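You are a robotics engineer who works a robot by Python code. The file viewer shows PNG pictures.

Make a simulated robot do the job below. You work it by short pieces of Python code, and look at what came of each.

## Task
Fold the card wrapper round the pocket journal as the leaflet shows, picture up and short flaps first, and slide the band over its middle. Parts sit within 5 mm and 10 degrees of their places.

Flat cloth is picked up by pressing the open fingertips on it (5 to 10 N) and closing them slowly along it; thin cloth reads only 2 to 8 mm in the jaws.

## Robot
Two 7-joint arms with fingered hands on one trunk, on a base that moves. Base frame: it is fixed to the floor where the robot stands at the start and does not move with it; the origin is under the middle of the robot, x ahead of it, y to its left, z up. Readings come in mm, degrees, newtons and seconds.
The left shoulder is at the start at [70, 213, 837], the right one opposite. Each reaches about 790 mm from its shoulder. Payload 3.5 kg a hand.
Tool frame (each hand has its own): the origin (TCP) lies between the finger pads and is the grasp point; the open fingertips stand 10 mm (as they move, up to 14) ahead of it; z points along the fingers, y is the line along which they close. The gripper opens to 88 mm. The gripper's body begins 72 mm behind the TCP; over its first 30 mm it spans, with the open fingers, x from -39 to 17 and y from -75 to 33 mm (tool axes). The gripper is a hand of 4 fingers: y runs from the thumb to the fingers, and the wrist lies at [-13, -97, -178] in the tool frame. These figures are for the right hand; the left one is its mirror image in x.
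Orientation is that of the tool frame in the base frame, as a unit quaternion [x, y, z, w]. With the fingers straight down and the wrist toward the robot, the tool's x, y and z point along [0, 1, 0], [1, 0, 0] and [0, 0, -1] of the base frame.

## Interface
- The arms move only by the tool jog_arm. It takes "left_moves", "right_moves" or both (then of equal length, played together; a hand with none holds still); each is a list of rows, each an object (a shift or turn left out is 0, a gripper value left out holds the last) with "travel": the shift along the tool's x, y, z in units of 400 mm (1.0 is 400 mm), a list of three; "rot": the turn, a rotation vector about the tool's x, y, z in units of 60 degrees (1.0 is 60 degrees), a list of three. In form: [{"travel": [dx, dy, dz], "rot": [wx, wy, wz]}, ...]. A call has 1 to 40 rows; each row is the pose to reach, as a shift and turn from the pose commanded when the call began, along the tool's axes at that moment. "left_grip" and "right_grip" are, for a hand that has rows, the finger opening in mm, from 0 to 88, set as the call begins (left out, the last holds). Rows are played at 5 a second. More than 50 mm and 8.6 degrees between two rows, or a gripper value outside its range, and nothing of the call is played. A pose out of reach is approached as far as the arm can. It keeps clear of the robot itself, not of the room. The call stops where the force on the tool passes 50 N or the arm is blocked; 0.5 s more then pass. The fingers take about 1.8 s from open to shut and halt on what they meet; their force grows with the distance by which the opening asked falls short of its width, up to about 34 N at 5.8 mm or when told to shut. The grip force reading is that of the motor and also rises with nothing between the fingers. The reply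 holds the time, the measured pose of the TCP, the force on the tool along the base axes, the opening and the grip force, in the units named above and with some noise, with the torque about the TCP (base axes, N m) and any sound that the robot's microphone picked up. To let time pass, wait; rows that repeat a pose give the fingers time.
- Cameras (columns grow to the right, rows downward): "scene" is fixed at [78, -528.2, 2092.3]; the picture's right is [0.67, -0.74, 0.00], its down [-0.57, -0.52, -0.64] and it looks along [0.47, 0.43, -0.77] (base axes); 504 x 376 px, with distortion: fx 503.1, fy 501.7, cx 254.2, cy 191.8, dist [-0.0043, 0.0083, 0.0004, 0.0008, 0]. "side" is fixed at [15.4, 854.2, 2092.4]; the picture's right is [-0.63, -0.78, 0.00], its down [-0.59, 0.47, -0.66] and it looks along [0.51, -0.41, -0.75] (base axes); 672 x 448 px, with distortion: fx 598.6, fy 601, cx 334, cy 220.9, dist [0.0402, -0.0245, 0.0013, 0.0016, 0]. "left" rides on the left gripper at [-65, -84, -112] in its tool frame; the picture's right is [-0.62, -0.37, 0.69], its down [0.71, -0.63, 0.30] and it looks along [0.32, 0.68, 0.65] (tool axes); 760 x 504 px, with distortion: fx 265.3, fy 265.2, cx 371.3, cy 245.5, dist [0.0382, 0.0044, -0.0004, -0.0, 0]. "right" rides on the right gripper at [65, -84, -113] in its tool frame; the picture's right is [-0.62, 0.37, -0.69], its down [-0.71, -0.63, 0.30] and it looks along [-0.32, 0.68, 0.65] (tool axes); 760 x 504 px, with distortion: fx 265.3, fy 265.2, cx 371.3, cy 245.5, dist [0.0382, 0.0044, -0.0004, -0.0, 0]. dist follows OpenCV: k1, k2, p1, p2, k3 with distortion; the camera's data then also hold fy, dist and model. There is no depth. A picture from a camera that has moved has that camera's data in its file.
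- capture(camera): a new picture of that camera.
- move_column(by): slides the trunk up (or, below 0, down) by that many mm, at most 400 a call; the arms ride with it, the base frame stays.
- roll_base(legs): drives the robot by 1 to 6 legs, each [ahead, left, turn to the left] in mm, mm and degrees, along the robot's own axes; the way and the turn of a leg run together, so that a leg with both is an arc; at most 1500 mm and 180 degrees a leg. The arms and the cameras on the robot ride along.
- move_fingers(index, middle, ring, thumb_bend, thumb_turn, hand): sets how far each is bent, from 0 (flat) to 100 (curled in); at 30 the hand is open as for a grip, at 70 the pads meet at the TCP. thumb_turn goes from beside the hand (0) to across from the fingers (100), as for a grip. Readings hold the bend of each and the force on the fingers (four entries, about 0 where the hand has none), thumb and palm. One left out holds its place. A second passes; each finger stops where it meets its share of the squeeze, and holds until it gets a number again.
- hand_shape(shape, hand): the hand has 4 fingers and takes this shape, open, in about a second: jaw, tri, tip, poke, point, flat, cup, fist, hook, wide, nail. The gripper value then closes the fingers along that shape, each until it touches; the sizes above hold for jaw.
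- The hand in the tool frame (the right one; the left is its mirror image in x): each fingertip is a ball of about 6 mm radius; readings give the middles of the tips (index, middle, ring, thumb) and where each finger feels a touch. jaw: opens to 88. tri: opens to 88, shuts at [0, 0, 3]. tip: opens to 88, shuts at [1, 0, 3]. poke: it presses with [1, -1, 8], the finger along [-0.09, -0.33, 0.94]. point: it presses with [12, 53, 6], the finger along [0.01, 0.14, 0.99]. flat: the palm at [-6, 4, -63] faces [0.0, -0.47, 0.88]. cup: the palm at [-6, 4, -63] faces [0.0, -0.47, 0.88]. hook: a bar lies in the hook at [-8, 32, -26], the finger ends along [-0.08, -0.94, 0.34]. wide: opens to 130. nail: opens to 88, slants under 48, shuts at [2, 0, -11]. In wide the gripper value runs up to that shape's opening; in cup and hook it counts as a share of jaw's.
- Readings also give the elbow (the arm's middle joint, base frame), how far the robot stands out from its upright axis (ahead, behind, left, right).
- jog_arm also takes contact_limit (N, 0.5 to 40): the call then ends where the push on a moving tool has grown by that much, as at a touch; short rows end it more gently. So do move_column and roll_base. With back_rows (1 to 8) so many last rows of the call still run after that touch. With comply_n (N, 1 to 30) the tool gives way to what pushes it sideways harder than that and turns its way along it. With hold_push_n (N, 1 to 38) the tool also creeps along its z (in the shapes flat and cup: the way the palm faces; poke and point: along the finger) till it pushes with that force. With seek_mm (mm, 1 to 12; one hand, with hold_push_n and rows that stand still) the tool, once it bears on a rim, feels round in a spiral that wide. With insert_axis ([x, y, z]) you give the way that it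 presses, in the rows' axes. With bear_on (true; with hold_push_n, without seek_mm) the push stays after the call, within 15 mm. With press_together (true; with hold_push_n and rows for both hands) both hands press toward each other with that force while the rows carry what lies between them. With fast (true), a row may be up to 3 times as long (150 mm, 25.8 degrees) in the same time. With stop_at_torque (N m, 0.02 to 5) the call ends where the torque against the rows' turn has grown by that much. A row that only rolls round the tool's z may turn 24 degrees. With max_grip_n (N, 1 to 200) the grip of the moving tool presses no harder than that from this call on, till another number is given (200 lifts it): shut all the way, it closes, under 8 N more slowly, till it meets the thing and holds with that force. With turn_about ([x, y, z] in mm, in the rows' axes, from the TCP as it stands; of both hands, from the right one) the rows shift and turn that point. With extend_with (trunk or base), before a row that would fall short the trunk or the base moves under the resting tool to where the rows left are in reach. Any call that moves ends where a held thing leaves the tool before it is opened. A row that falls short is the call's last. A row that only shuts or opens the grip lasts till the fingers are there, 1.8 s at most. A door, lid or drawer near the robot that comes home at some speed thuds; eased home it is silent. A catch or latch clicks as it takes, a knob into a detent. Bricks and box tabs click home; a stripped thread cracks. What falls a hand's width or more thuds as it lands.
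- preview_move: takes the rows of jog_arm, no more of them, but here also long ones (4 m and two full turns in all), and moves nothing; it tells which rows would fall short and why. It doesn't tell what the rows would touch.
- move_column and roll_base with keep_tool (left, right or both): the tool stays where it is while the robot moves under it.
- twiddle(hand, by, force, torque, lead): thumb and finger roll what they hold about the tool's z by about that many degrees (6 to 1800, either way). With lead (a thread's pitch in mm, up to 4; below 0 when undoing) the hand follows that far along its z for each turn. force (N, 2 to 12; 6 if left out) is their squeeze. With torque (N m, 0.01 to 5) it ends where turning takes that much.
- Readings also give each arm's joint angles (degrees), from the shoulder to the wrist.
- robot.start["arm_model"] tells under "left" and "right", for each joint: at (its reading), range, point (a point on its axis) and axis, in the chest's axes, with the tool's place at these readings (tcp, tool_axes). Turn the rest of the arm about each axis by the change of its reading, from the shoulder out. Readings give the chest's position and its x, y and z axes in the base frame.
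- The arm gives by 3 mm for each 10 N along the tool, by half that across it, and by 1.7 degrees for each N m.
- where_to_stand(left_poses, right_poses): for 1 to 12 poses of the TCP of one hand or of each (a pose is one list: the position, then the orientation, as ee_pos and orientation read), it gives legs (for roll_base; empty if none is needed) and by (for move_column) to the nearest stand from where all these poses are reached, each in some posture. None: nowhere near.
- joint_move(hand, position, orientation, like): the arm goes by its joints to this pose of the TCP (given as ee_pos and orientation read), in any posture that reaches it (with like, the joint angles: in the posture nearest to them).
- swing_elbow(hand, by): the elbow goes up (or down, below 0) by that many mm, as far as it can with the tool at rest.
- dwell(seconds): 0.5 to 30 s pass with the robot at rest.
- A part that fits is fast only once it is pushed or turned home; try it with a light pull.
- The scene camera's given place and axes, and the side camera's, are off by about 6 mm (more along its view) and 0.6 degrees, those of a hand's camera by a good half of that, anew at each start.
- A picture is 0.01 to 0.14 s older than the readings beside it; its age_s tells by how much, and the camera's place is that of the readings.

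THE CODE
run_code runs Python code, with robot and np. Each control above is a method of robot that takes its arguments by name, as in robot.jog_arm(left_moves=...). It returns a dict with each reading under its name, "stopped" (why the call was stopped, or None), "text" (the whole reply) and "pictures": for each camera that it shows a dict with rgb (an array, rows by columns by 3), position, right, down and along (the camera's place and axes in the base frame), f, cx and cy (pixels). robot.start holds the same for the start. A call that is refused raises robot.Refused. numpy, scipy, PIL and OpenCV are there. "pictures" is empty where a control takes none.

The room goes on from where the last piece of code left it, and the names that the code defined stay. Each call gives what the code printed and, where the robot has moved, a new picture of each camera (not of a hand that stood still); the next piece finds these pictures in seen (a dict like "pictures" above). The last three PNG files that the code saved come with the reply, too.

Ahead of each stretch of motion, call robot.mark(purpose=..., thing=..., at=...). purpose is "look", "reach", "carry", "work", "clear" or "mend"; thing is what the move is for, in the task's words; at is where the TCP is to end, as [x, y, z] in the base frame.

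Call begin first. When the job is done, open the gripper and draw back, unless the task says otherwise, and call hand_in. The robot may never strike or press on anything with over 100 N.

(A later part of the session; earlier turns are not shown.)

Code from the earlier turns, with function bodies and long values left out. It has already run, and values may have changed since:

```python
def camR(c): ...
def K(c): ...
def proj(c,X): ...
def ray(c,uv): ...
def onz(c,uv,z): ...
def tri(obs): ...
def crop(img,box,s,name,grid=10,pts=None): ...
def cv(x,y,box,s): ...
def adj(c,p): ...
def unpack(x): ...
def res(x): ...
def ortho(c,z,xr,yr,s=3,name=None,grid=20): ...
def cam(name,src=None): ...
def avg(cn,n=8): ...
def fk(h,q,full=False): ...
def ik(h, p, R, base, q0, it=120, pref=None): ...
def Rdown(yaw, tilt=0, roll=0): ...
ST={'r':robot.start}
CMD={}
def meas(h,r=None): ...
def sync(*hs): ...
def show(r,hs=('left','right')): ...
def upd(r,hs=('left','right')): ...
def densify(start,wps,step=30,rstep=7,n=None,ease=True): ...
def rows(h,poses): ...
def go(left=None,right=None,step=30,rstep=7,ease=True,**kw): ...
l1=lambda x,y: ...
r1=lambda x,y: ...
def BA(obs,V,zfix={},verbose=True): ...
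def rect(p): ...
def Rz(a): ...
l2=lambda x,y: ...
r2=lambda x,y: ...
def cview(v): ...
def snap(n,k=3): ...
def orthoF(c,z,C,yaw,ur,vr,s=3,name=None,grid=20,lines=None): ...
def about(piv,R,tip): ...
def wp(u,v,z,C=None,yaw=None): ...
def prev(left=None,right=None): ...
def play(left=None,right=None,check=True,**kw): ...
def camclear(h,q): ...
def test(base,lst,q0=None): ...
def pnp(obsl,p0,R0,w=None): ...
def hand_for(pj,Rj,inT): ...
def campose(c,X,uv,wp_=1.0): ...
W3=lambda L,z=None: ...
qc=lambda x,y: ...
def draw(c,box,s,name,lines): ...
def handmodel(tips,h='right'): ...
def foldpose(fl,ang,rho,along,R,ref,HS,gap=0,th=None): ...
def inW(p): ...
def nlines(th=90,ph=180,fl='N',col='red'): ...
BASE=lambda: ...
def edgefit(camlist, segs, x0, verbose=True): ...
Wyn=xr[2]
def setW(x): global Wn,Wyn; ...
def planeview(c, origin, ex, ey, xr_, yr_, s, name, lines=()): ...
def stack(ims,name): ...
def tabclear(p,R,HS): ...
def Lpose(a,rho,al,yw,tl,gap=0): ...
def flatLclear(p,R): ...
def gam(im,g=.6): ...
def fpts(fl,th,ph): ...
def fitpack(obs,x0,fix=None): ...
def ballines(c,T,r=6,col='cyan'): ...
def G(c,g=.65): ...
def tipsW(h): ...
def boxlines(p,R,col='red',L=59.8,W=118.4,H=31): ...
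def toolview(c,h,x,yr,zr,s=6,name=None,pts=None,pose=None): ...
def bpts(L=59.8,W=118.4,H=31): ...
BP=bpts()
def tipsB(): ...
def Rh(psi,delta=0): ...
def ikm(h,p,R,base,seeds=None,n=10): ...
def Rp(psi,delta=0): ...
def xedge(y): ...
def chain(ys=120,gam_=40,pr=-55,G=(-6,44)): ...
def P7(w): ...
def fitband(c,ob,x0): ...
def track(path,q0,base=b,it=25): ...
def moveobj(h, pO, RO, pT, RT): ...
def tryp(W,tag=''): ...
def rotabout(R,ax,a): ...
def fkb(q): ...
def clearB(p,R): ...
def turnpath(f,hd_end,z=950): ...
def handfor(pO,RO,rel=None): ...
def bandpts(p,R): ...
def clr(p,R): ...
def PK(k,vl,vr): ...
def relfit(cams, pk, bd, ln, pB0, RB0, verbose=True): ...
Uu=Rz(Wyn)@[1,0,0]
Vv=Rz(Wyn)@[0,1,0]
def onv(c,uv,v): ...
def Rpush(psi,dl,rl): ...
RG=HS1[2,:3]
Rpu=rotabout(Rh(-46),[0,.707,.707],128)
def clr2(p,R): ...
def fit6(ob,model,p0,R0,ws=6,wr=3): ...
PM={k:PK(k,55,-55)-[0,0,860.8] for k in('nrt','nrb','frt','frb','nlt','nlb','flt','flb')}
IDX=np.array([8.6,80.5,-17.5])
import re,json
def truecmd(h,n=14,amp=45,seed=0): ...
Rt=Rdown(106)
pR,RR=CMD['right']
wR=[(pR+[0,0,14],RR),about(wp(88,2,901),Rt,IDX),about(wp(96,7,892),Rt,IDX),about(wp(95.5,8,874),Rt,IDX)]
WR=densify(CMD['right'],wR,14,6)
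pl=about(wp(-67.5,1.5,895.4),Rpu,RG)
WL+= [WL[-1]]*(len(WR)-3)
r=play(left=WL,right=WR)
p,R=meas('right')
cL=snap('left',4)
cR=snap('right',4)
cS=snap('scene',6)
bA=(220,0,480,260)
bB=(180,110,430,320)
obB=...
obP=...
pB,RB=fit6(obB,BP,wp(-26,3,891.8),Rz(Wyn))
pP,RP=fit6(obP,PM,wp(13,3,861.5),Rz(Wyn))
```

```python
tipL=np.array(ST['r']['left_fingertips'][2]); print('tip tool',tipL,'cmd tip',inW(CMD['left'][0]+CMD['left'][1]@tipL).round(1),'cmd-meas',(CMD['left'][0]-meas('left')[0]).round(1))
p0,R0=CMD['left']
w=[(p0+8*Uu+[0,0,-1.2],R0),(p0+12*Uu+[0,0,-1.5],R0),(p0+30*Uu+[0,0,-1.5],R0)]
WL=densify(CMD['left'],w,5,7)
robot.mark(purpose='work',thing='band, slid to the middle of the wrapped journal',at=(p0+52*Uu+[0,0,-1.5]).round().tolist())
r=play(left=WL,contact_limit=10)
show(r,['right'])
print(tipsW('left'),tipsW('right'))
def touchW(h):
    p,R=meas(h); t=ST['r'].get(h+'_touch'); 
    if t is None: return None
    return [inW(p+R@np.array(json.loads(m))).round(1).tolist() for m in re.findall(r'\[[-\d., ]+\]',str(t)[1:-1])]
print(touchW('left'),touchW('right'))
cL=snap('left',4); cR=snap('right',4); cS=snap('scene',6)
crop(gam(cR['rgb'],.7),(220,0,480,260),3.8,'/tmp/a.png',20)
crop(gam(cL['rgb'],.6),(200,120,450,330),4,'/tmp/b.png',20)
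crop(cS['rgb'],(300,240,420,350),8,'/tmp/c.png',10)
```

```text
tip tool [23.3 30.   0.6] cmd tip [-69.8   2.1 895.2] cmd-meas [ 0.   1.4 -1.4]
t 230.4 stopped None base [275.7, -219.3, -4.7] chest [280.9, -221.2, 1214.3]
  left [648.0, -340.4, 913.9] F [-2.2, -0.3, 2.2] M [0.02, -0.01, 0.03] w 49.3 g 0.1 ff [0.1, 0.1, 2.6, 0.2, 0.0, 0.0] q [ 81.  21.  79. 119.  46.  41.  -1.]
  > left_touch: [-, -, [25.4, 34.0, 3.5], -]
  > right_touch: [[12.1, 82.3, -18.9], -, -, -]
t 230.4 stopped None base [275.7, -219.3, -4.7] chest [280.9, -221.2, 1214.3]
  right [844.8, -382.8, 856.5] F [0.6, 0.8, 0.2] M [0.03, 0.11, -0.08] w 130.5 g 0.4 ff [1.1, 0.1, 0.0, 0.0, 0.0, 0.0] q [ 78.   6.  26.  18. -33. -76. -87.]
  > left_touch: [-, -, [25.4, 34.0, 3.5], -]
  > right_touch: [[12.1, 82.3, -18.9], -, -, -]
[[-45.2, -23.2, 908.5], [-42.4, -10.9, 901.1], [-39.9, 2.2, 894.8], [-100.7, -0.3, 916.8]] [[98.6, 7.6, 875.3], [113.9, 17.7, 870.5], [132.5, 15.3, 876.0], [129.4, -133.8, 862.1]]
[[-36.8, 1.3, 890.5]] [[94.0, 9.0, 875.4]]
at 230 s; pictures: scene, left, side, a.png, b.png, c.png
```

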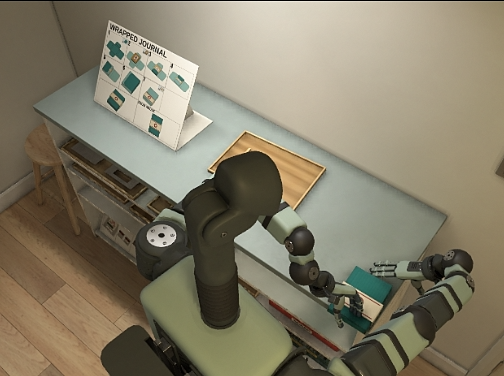

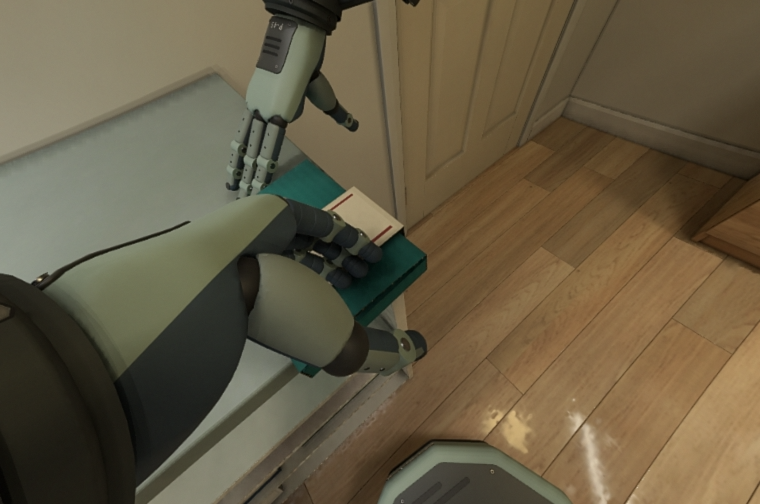

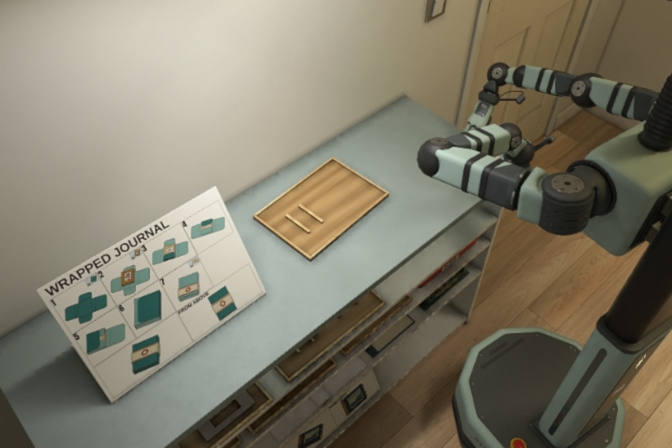

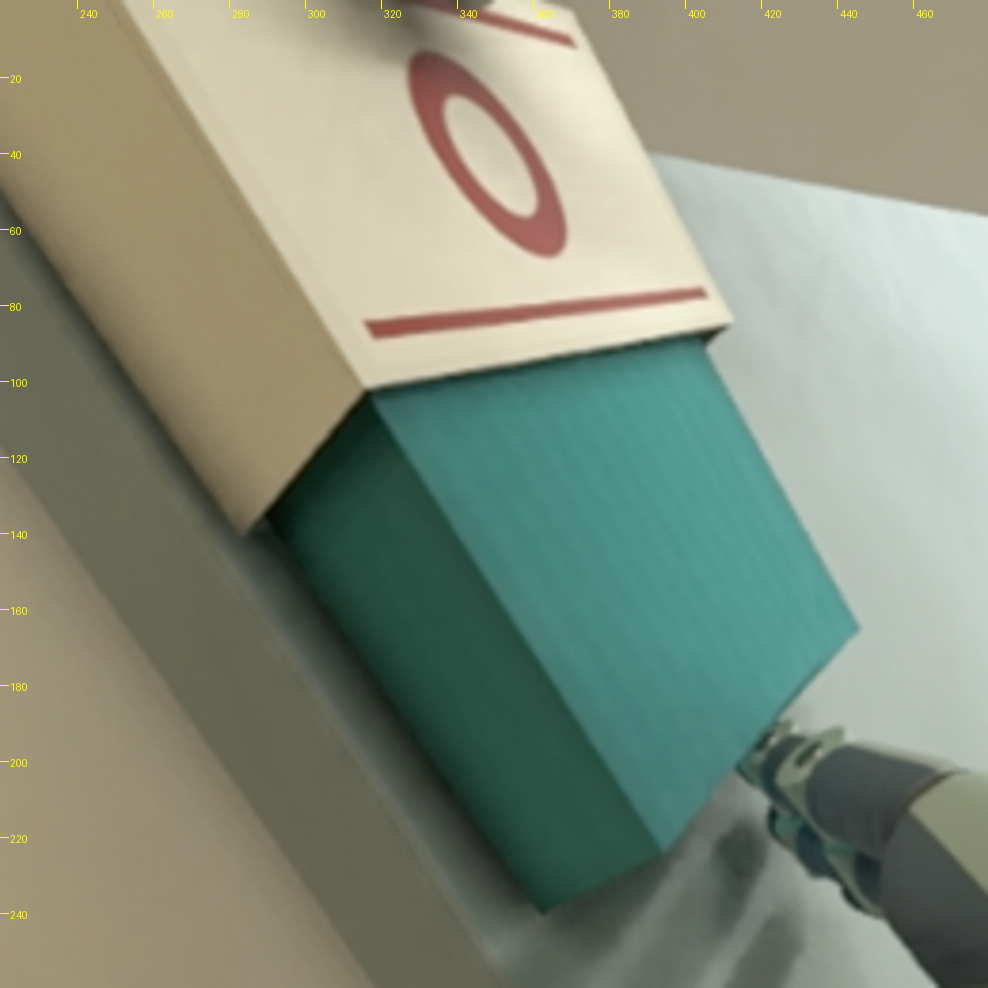

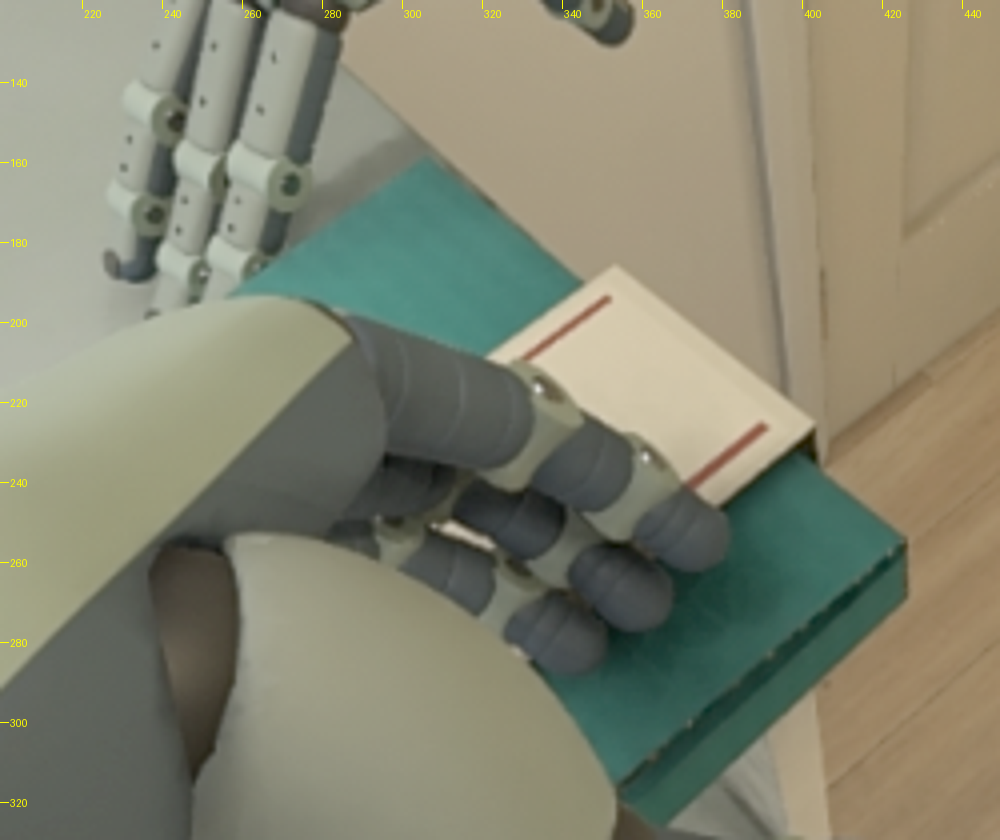

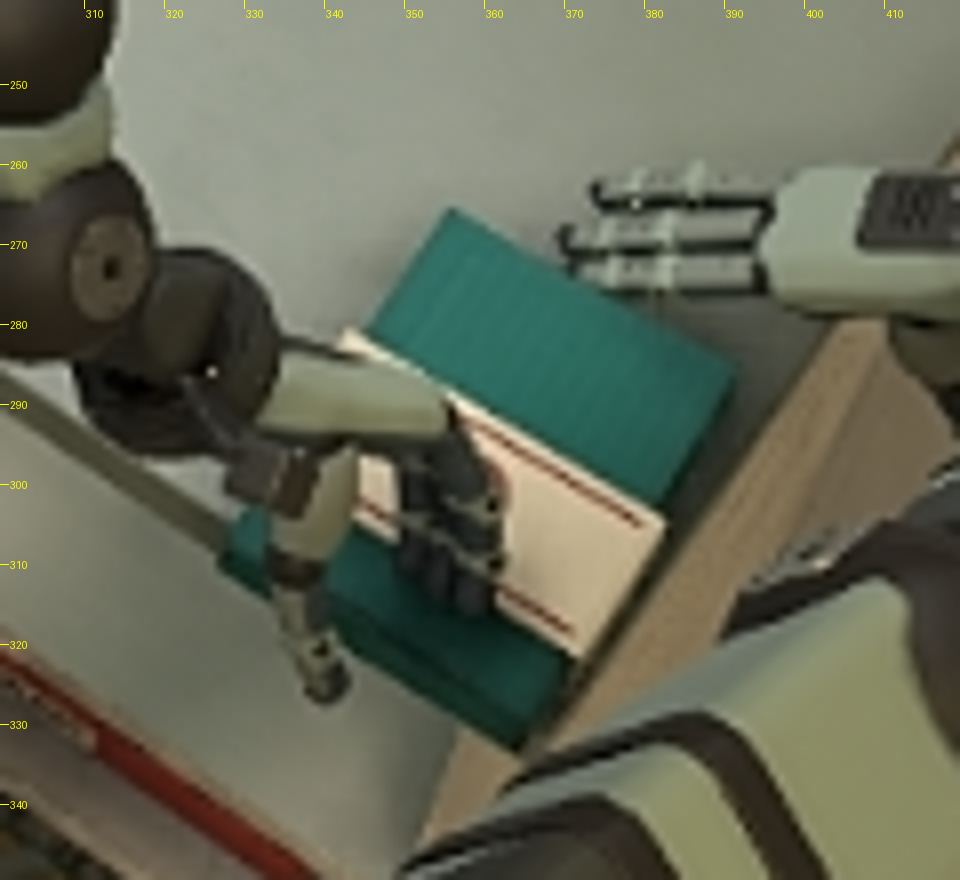

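```python
bA=(220,0,480,260); bB=(200,120,450,330)
obB=[(cR,'frt',cv(367,388,bA,3.8)),(cR,'frb',cv(245,537,bA,3.8)),(cR,'flt',cv(735,322,bA,3.8)),(cR,'nlt',cv(572,11,bA,3.8)),
     (cL,'frt',cv(615,264,bB,4)),(cL,'nrt',cv(814,426,bB,4))]
obP=[(cR,'frt',cv(663,851,bA,3.8)),(cR,'frb',cv(545,914,bA,3.8)),(cR,'flt',cv(861,629,bA,3.8)),(cL,'frt',cv(428,156,bB,4)),(cL,'nrt',cv(905,539,bB,4)),(cL,'nrb',cv(908,597,bB,4))]
pB,RB=fit6(obB,BP,wp(-6,1,891.8),Rz(Wyn))
pP,RP=fit6(obP,PM,wp(15,1,862),Rz(Wyn))
print('band in package',(RP.T@(pB-pP)).round(1))
for c,nm in ((cR,'R'),(cL,'L')):
    for c2,k,uv in obB:
        if c2 is c and k[2]=='t': print(nm,'band',k,inW(onz(c,uv,891.5)[0]).round(1))
    for c2,k,uv in obP:
        if c2 is c: print(nm,'pack',k,inW(onz(c,uv,{'rt':887.2,'lt':885,'rb':862}[k[1:]])[0]).round(1))
```

```text
res [0.5, 0.1, 0.1, -0.1, 0.1, -0.1, 0.1, 0.2, 0.8, 1.1, 1.0, -0.2]
p [ -5.    0.7 890.9] ypr [ 0.   0.2 -0.1]
res [1.6, 0.5, 0.0, -0.4, 0.2, 0.7, 0.2, 0.9, 0.9, -0.1, 0.2, 0.7]
p [ 14.5   2.  861.5] ypr [ 0.7  0.4 -0.4]
band in package [-19.7  -1.2  29.2]
R band frt [ 25.2 -59.7 891.5]
R band flt [ 25.3  57.4 891.5]
R band nlt [-34.3  58.1 891.5]
R pack frt [ 91.6 -53.6 887.2]
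R pack frb [ 92.4 -53.7 862. ]
R pack flt [ 90.2  54.6 885. ]
L band frt [ 25.8 -58.5 891.5]
L band nrt [-34.8 -57.7 891.5]
L pack frt [ 93.1 -52.3 887.2]
L pack nrt [-61.3 -53.5 887.2]
L pack nrb [-61.3 -55.3 862. ]
at 230 s; pictures: none, as the robot has not moved
```

```python
p0,R0=CMD['left']
WL=densify(CMD['left'],[(p0+20*Uu+[0,0,0.1],R0)],5,7)
r=play(left=WL,contact_limit=10)
show(r,['right'])
print(tipsW('left'),tipsW('right'))
print(touchW('left'),touchW('right'))
cL=snap('left',4); cR=snap('right',4); cS=snap('scene',6)
crop(gam(cR['rgb'],.7),(220,0,480,260),3.8,'/tmp/a.png',20)
crop(gam(cL['rgb'],.6),(220,140,470,350),4,'/tmp/b.png',20)
crop(cS['rgb'],(300,240,420,350),8,'/tmp/c.png',10)
```

```text
t 232.0 stopped None base [275.7, -219.3, -4.7] chest [281.3, -221.1, 1214.3]
  left [667.5, -338.8, 914.4] F [-2.1, -0.6, 0.6] M [0.0, 0.04, 0.03] w 49.3 g 0.0 ff [0.0, 0.1, 2.7, 0.2, 0.1, 0.0] q [ 82.  22.  79. 116.  44.  37.  -5.]
  > left_touch: [-, -, [24.9, 34.9, 2.6], -]
  > right_touch: [[13.9, 80.7, -18.5], -, -, -]
t 232.0 stopped None base [275.7, -219.3, -4.7] chest [281.3, -221.1, 1214.3]
  right [845.1, -382.7, 856.3] F [1.2, 0.4, -0.5] M [0.01, 0.04, -0.08] w 130.5 g 0.5 ff [1.1, 0.1, 0.1, 0.0, 0.0, 0.1] q [ 78.   6.  26.  18. -33. -76. -87.]
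  > left_touch: [-, -, [24.9, 34.9, 2.6], -]
  > right_touch: [[13.9, 80.7, -18.5], -, -, -]
[[-25.7, -23.6, 908.8], [-22.9, -11.3, 901.5], [-19.1, 1.2, 895.9], [-81.1, -0.7, 917.5]] [[97.2, 6.9, 875.3], [114.0, 17.1, 870.9], [132.7, 15.4, 875.8], [129.8, -133.7, 861.9]]
[[-16.3, 0.7, 891.7]] [[92.7, 7.2, 874.8]]
at 232 s; pictures: scene, left, side, a.png, b.png, c.png
```

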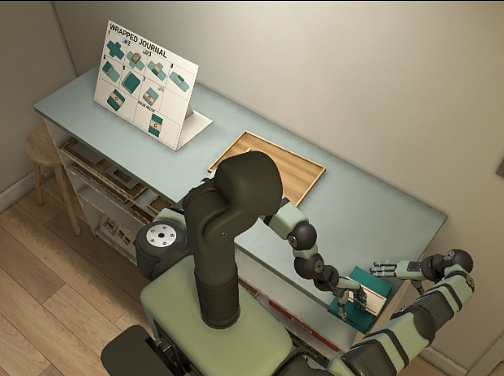

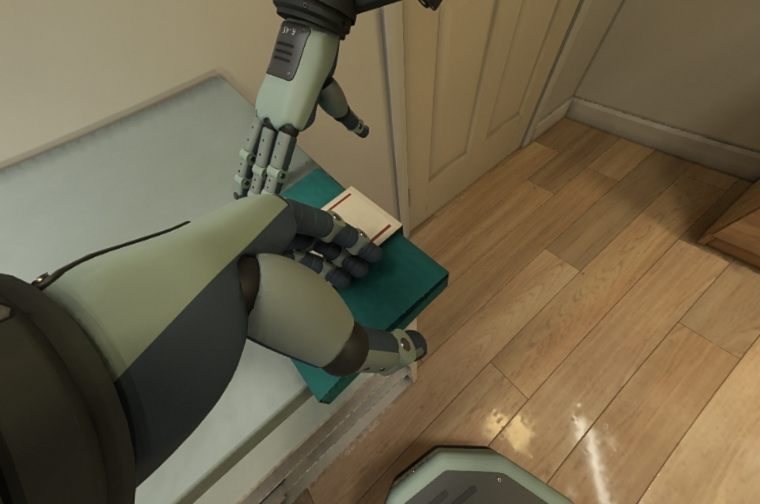

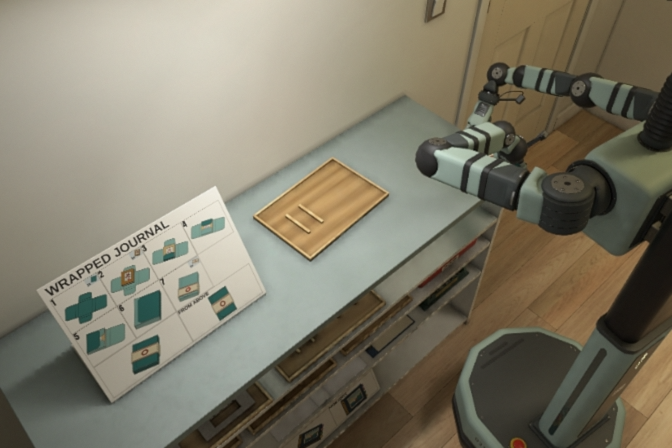

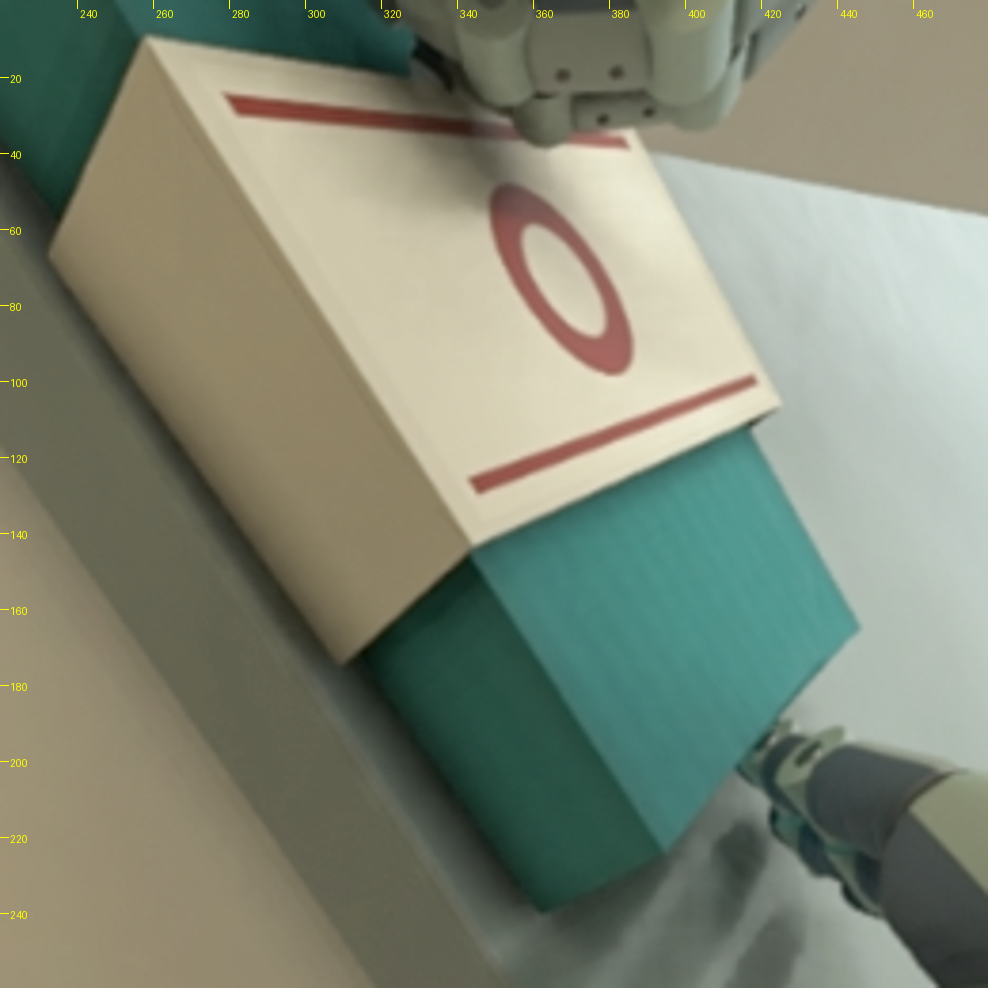

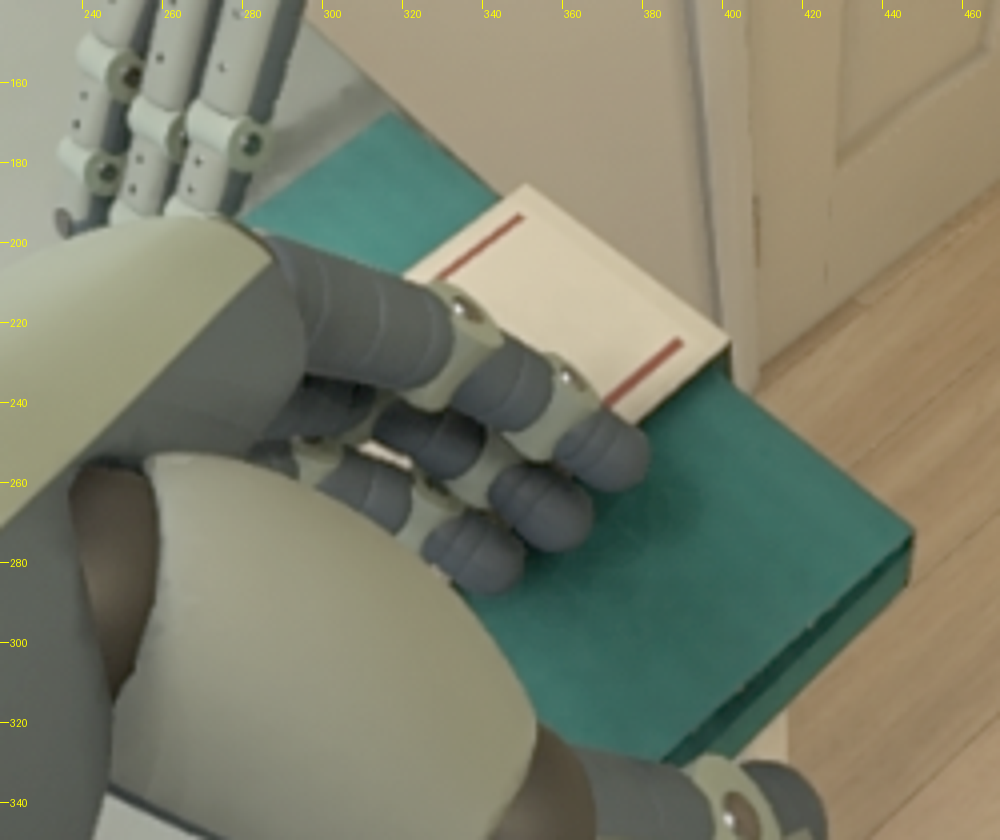

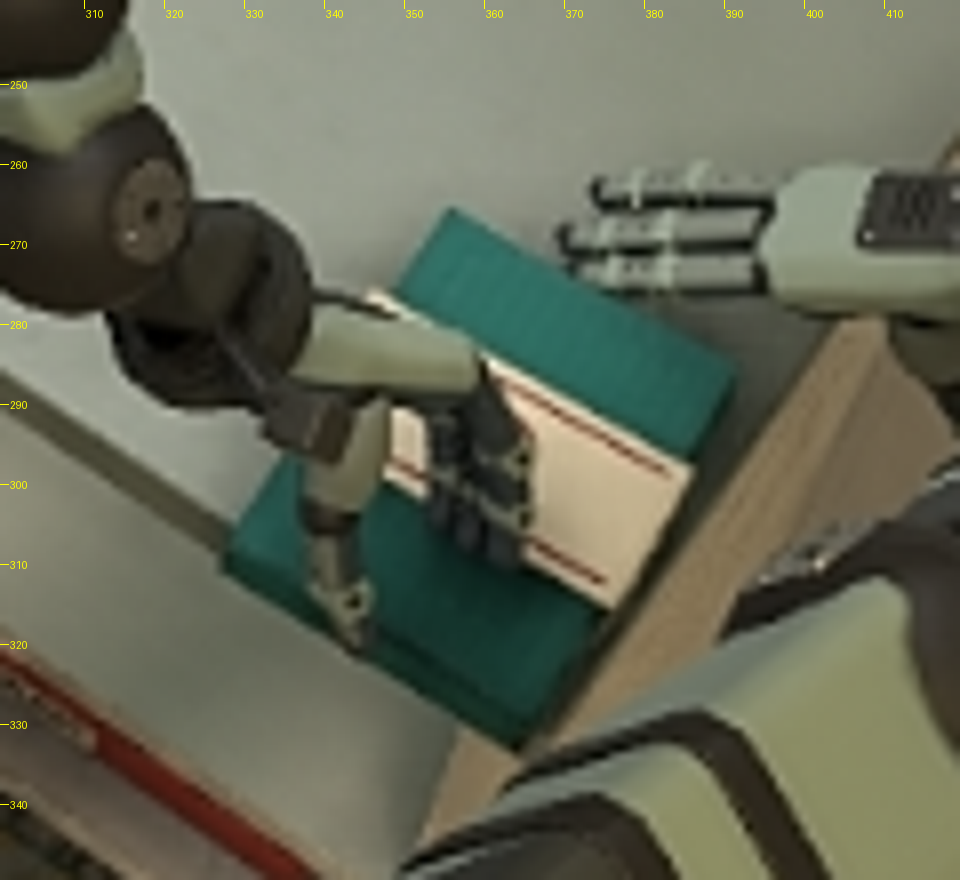

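```python
bA=(220,0,480,260); bB=(220,140,470,350)
obB=[(cR,'frt',cv(473,546,bA,3.8)),(cR,'frb',cv(342,666,bA,3.8)),(cR,'flt',cv(782,405,bA,3.8)),(cR,'nrt',cv(146,35,bA,3.8)),(cR,'nrb',cv(48,254,bA,3.8)),
     (cL,'frt',cv(526,182,bB,4)),(cL,'nrt',cv(730,340,bB,4))]
obP=[(cR,'frt',cv(666,851,bA,3.8)),(cR,'frb',cv(544,913,bA,3.8)),(cR,'flt',cv(861,628,bA,3.8)),(cL,'frt',cv(391,111,bB,4)),(cL,'nrt',cv(915,532,bB,4)),(cL,'nrb',cv(909,584,bB,4))]
pB,RB=fit6(obB,BP,wp(15,1,891.8),Rz(Wyn))
pP,RP=fit6(obP,PM,wp(15,1,862),Rz(Wyn))
print('band in package',(RP.T@(pB-pP)).round(1))
for c,nm in ((cR,'R'),(cL,'L')):
    for c2,k,uv in obB:
        if c2 is c and k[2]=='t': print(nm,'band',k,inW(onz(c,uv,891.5)[0]).round(1))
    for c2,k,uv in obP:
        if c2 is c: print(nm,'pack',k,inW(onz(c,uv,{'rt':887.2,'lt':885,'rb':862}[k[1:]])[0]).round(1))
crop(gam(cL['rgb'],.5),(270,230,470,420),5,'/tmp/b.png',20)
```

```text
res [0.4, -0.3, -0.6, -0.1, 0.0, 0.0, 0.2, 0.1, 0.2, 0.3, 0.7, 0.7, 0.8, -0.6]
p [ 14.5   0.6 891.1] ypr [ 1.3  0.3 -0.2]
res [0.6, 0.3, 0.1, -0.1, 0.1, 0.5, 0.0, 0.5, 1.3, -0.1, 0.1, 0.8]
p [ 14.3   1.4 861.4] ypr [ 0.8  0.1 -0.4]
band in package [ 0.2 -1.  29.7]
R band frt [ 45.9 -58.8 891.5]
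R band flt [ 43.3  58.3 891.5]
R band nrt [-14.  -59.5 891.5]
R pack frt [ 91.9 -53.1 887.2]
R pack frb [ 92.2 -53.8 862. ]
R pack flt [ 90.   54.7 885. ]
L band frt [ 46.5 -57.8 891.5]
L band nrt [-14.  -58.5 891.5]
L pack frt [ 92.5 -52.6 887.2]
L pack nrt [-61.5 -53.9 887.2]
L pack nrb [-61.6 -56.  862. ]
at 232 s; pictures: b.png
```

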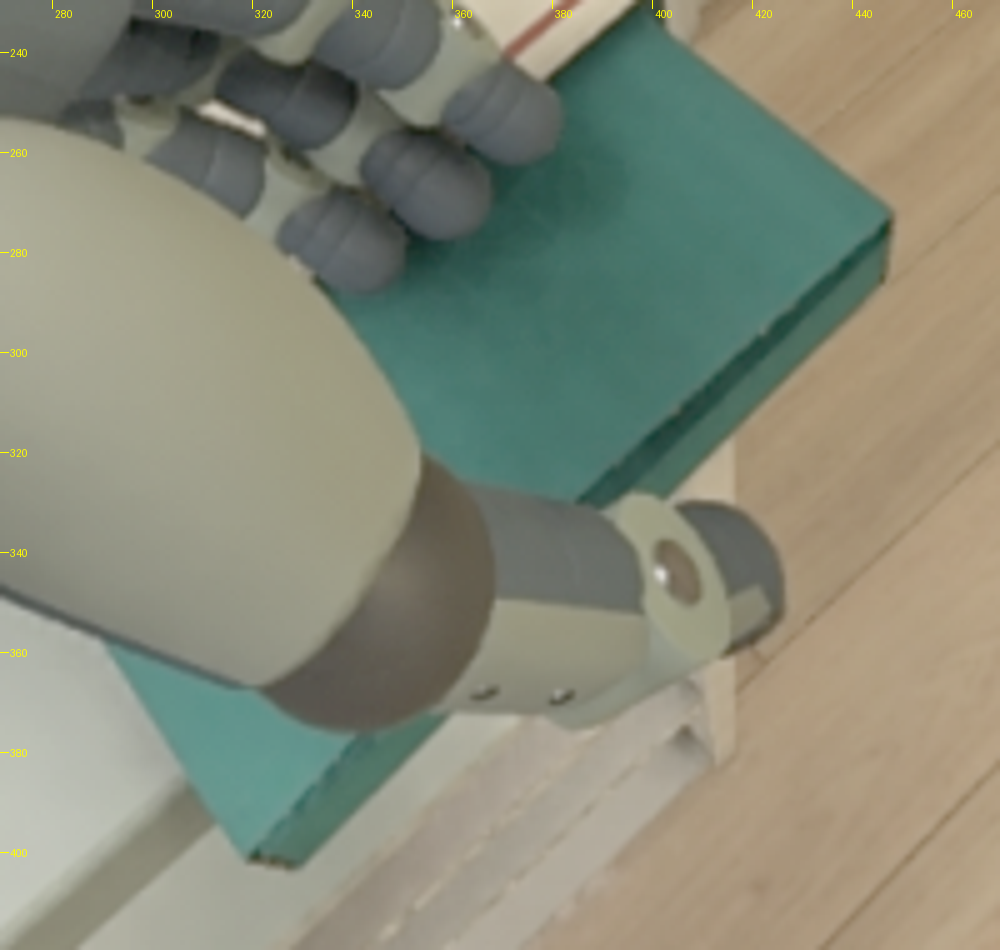

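```python
pR,RR=CMD['right']
wR=[(pR+5*Uu+[0,0,6],RR),(pR+8*Uu-12*Vv+[0,0,40],RR),(pR-25*Uu-75*Vv+[0,0,115],Rdown(100))]
WR=densify(CMD['right'],wR,28,7)
p0,R0=CMD['left']
WL=densify(CMD['left'],[(p0+24*Uu+[0,0,-.3],R0)],5,7)
print(len(WR),prev(right=WR),prev(left=WL))
robot.mark(purpose='clear',thing='wrapped journal',at=wR[-1][0].round().tolist())
r=play(right=WR)
show(r,['left'])
cR=snap('right',4)
crop(gam(cR['rgb'],.7),(250,60,500,310),4,'/tmp/a.png',20)
```

```text
8 True True
t 234.6 stopped None base [275.7, -219.3, -4.7] chest [280.4, -222.1, 1213.5]
  right [826.0, -459.9, 972.9] F [0.3, 0.6, -0.8] M [-0.01, 0.0, 0.0] w 130.5 g 0.1 ff [0.0, 0.0, 0.0, 0.1, 0.0, 0.0] q [101.  17.   7.  40. -65. -66. -59.]
  > left_touch: [-, -, [25.5, 30.5, 7.5], -]
t 234.6 stopped None base [275.7, -219.3, -4.7] chest [280.4, -222.1, 1213.5]
  left [668.6, -339.9, 913.3] F [-1.2, -0.1, 0.4] M [0.01, -0.04, -0.02] w 49.3 g 0.2 ff [0.0, 0.1, 0.5, 0.0, 0.0, 0.0] q [ 82.  22.  79. 116.  44.  37.  -5.]
  > left_touch: [-, -, [25.5, 30.5, 7.5], -]
at 235 s; pictures: scene, right, side, a.png
```

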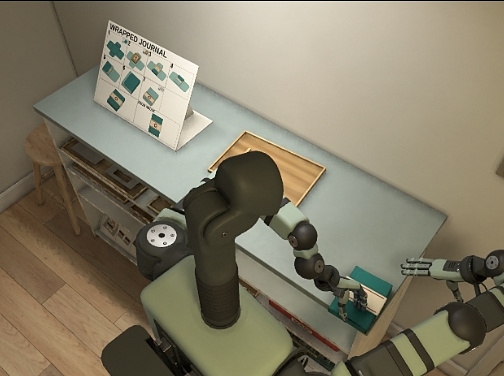

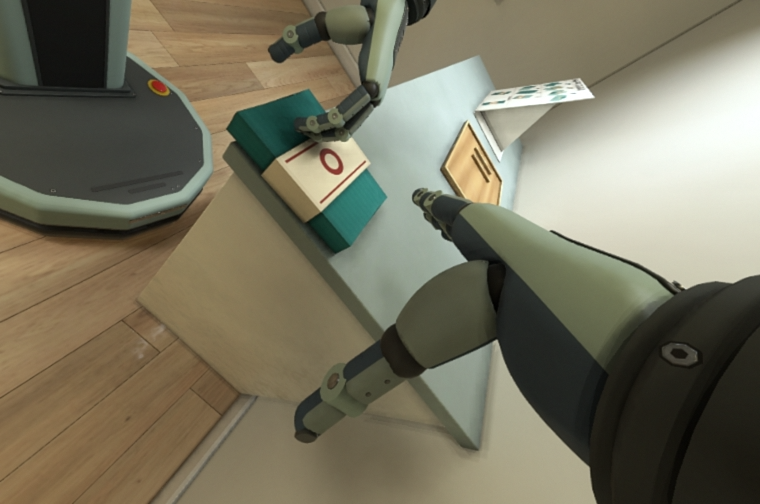

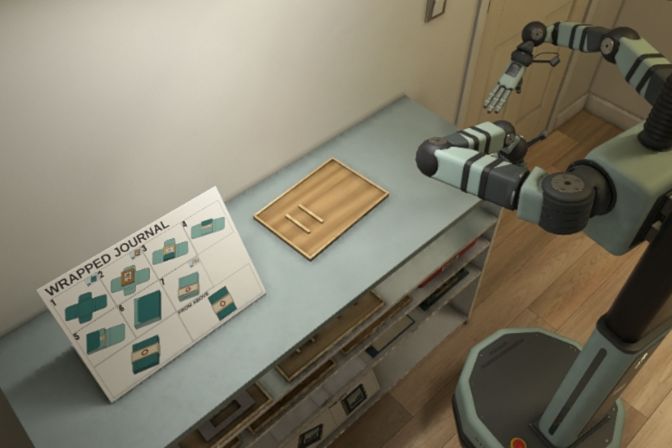

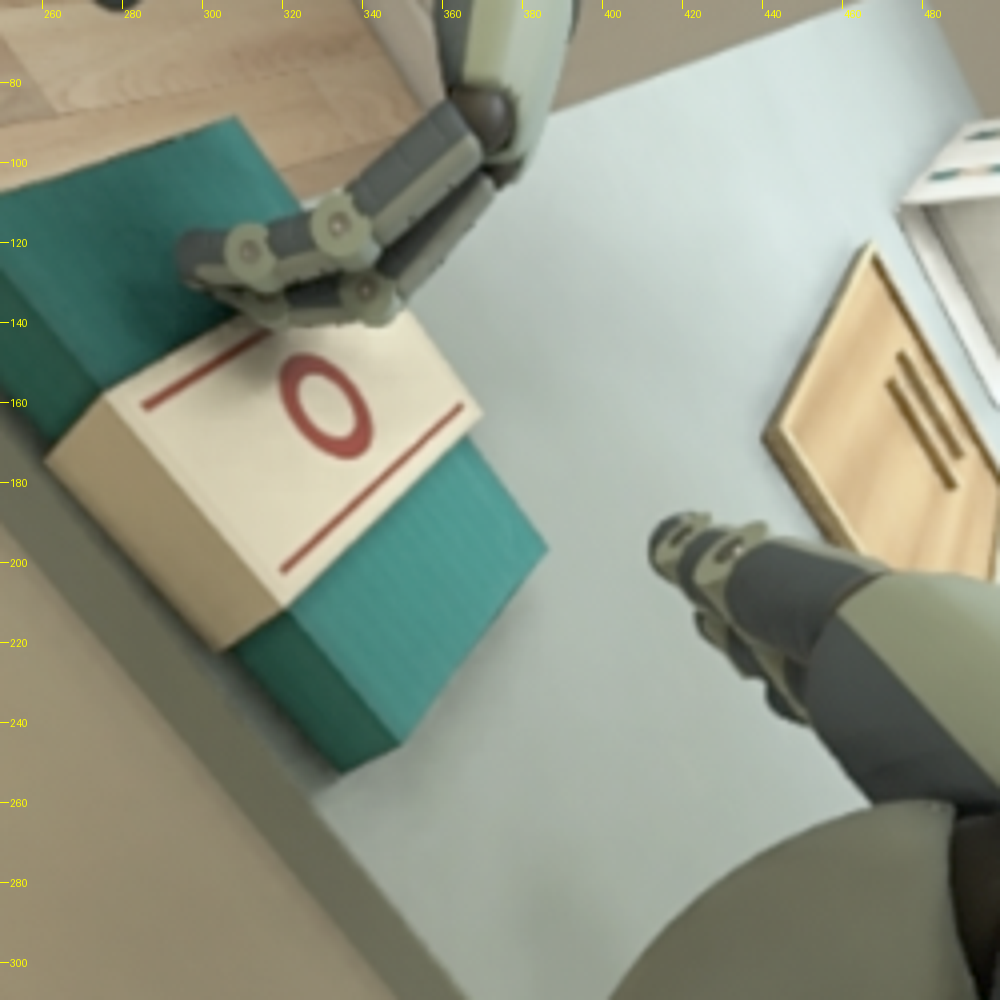

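```python
p0,R0=CMD['left']
WL=densify(CMD['left'],[(p0+24*Uu+[0,0,0.3],R0)],5,7)
WL+=densify(WL[-1],[(p0+20*Uu+[0,0,20],R0)],n=2,ease=False)
robot.mark(purpose='carry',thing='wrapped journal, fully onto the table',at=(p0+24*Uu).round().tolist())
r=play(left=WL)
cL=snap('left',4); cR=snap('right',4); cS=snap('scene',6)
crop(gam(cR['rgb'],.7),(210,70,430,290),4.5,'/tmp/a.png',20)
crop(gam(cL['rgb'],.6),(220,140,470,420),3.6,'/tmp/b.png',20)
crop(cS['rgb'],(300,230,420,340),8,'/tmp/c.png',10)
```

```text
t 237.1 stopped None base [275.7, -219.3, -4.7] chest [280.6, -222.0, 1213.2]
  left [687.8, -336.8, 934.9] F [0.2, -0.9, 0.8] M [0.01, 0.02, 0.02] w 49.3 g 0.0 ff [0.0, 0.1, 0.0, 0.0, 0.1, 0.0] q [ 84.  23.  82. 114.  46.  33.  -4.]
at 237 s; pictures: scene, left, side, a.png, b.png, c.png
```

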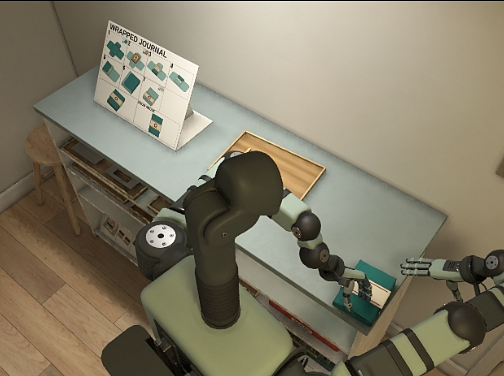

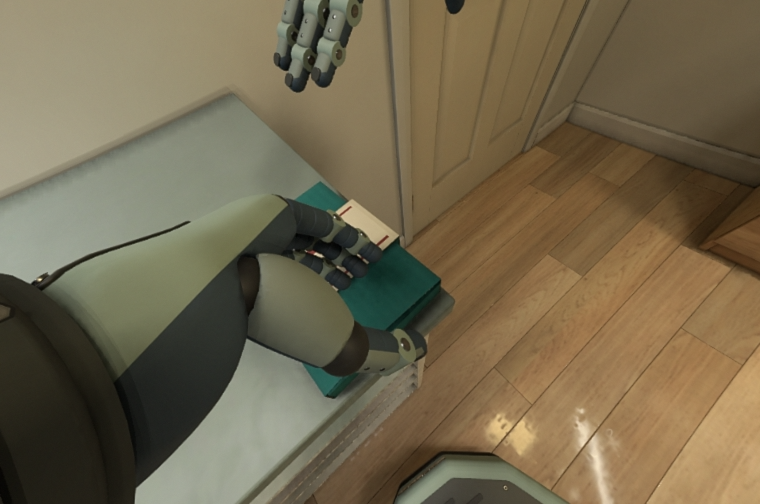

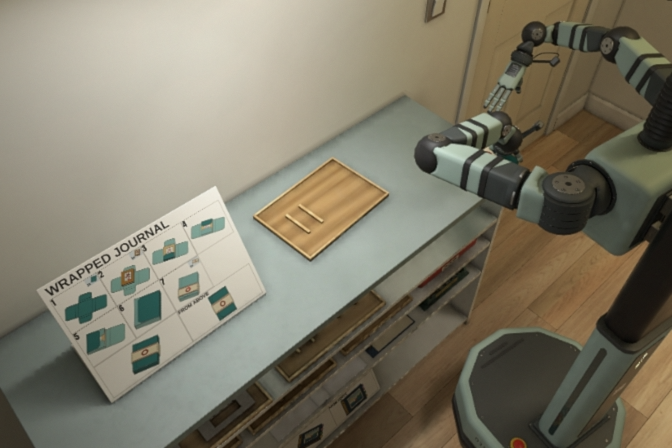

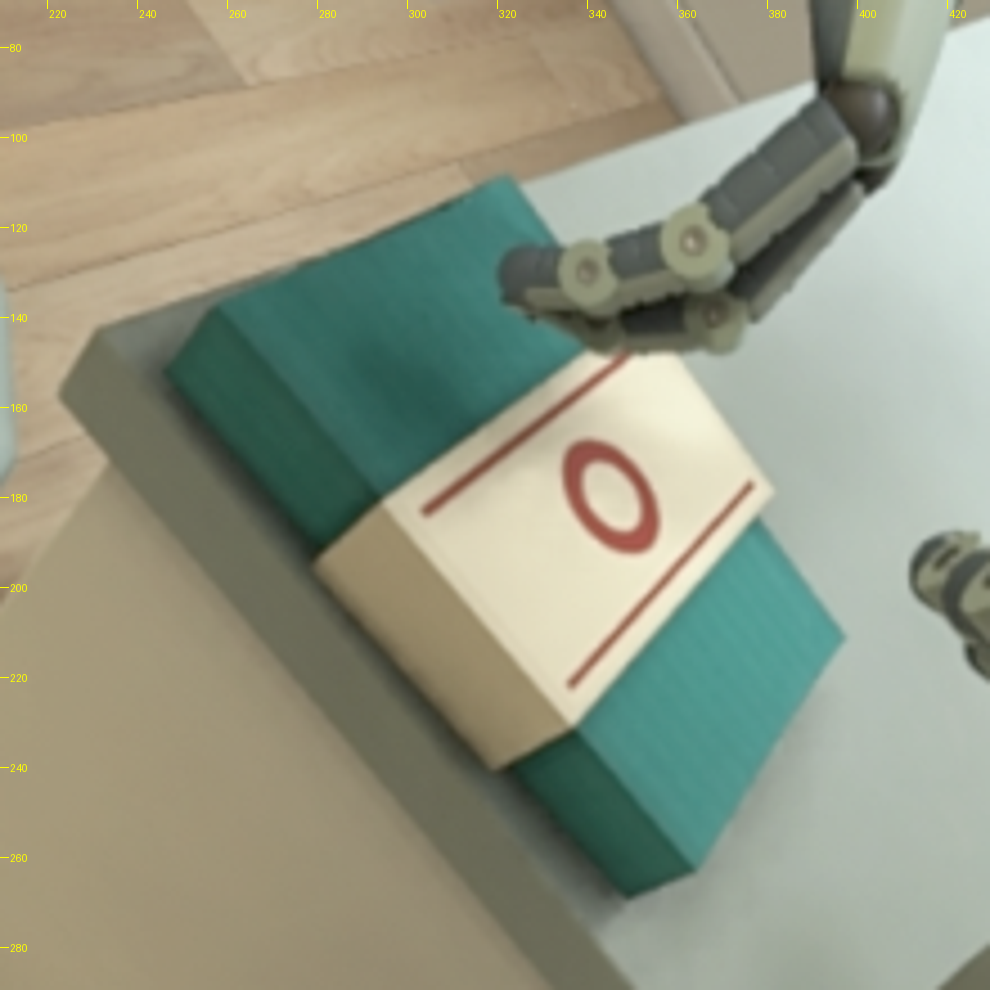

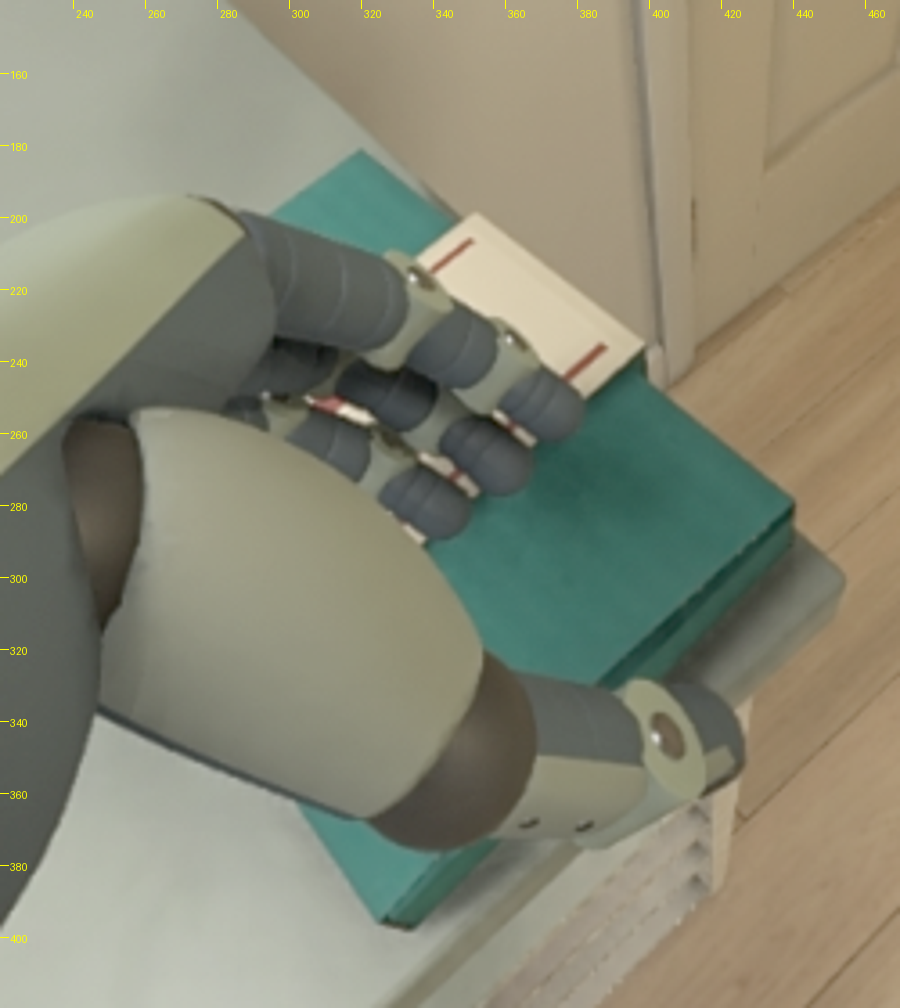

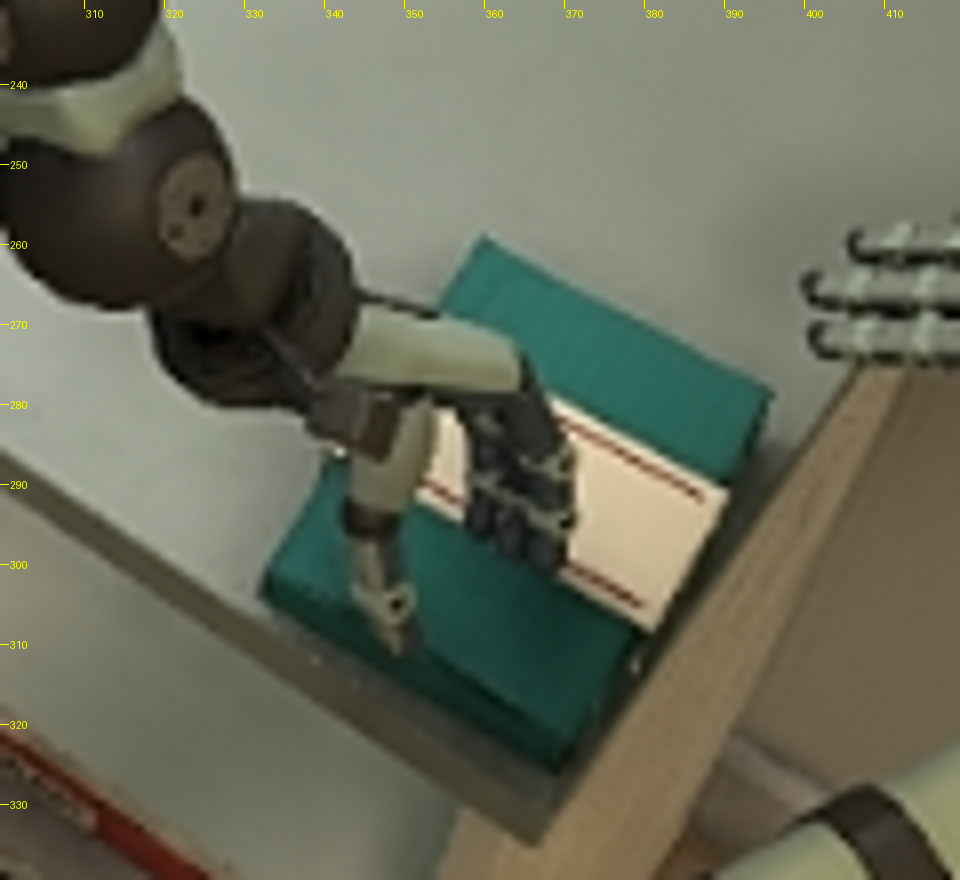

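```python
bA=(210,70,430,290)
obB=[(cR,k,cv(x,y,bA,4.5)) for k,(x,y) in dict(nrt=(385,498),nrb=(313,566),frt=(574,726),frb=(496,771),flt=(776,492)).items()]
obP=[(cR,k,cv(x,y,bA,4.5)) for k,(x,y) in dict(nrt=(216,307),nrb=(162,371),frt=(696,869),frb=(629,899),flt=(847,636),nlt=(508,174)).items()]
pB,RB=fit6(obB,BP,wp(38,1,891.5),Rz(Wyn+2))
pP,RP=fit6(obP,PM,wp(38,1,862),Rz(Wyn+2))
print('band in package',(RP.T@(pB-pP)).round(1))
for c2,k,uv in obB: print('band',k,inW(onz(cR,uv,891.5 if k[2]=='t' else 860.8)[0]).round(1))
for c2,k,uv in obP: print('pack',k,inW(onz(cR,uv,{'rt':887.2,'lt':886,'rb':862}[k[1:]])[0]).round(1))
p0,R0=CMD['left']
for d,rot in (((-70,130,70),0),((-90,150,80),0),((-50,170,70),0),((-110,110,70),0)):
    w=[(p0-8*Uu+10*Vv+[0,0,25],R0),(p0+d[0]*Uu+d[1]*Vv+[0,0,d[2]],R0)]
    tryp(densify(CMD['left'],w,28,7),str(d))
    c=dict(cL); c['position']=cL['position']+w[-1][0]-p0
    print(proj(c,np.array([pP+RP@PM[k] for k in('nlb','nrb','flt','frt')])).round().tolist())
```

```text
res [-0.1, 0.4, -0.1, -0.1, 0.4, -0.2, -0.2, -0.2, 0.1, 0.1]
p [ 39.3  -0.8 894.7] ypr [ 1.4  0.  -0.5]
res [-0.2, -0.6, 0.5, 0.6, 0.1, 0.3, -0.2, -0.2, -0.0, 0.1, -0.2, -0.1]
p [ 39.1   1.9 862.3] ypr [ 1.2 -0.2  0.3]
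band in package [ 0.3 -2.5 32.4]
band nrt [ 10.3 -56.9 891.5]
band nrb [ 10.8 -58.4 860.8]
band frt [ 71.4 -56.4 891.5]
band frb [ 71.7 -56.8 860.8]
band flt [ 68.1  63.4 891.5]
pack nrt [-36.4 -55.5 887.2]
pack nrb [-37.4 -55.9 862. ]
pack frt [117.2 -51.2 887.2]
pack frb [118. -52. 862.]
pack flt [114.9  58.3 886. ]
pack nlt [-38.9  54.2 886. ]
(-70, 130, 70) left hand would fall short: row 8, 9 (row 8: joint 4 at its end (1 is at the shoulder); short by 17.0 mm and 0.0 degrees; the last pose is in reach with the trunk moved by -200.0 mm; with extend_with the robot looks for a place fr
[[402.0, 265.0], [463.0, 209.0], [320.0, 187.0], [379.0, 144.0]]
(-90, 150, 80) left hand would fall short: row 8, 9, 10 (row 8: joint 4 at its end (1 is at the shoulder); short by 26.0 mm and 0.0 degrees; the last pose is in reach with the trunk moved by -200.0 mm; with extend_with the robot looks for a plac
[[402.0, 248.0], [460.0, 197.0], [326.0, 178.0], [380.0, 137.0]]
(-50, 170, 70) left hand would fall short: row 9, 10 (row 9: joint 4 at its end (1 is at the shoulder); short by 25.0 mm and 0.0 degrees; the last pose is in reach with the trunk moved by 50.0 mm; with extend_with the robot looks for a place fro
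[[438.0, 254.0], [497.0, 199.0], [352.0, 178.0], [408.0, 135.0]]
(-110, 110, 70) left hand would fall short: row 7, 8, 9 (row 7: joint 4 at its end (1 is at the shoulder); short by 11.0 mm and 0.0 degrees; the last pose is in reach with the trunk moved by -200.0 mm; with extend_with the robot looks for a place
[[367.0, 254.0], [429.0, 202.0], [293.0, 181.0], [351.0, 139.0]]
at 237 s; pictures: scene, side
```

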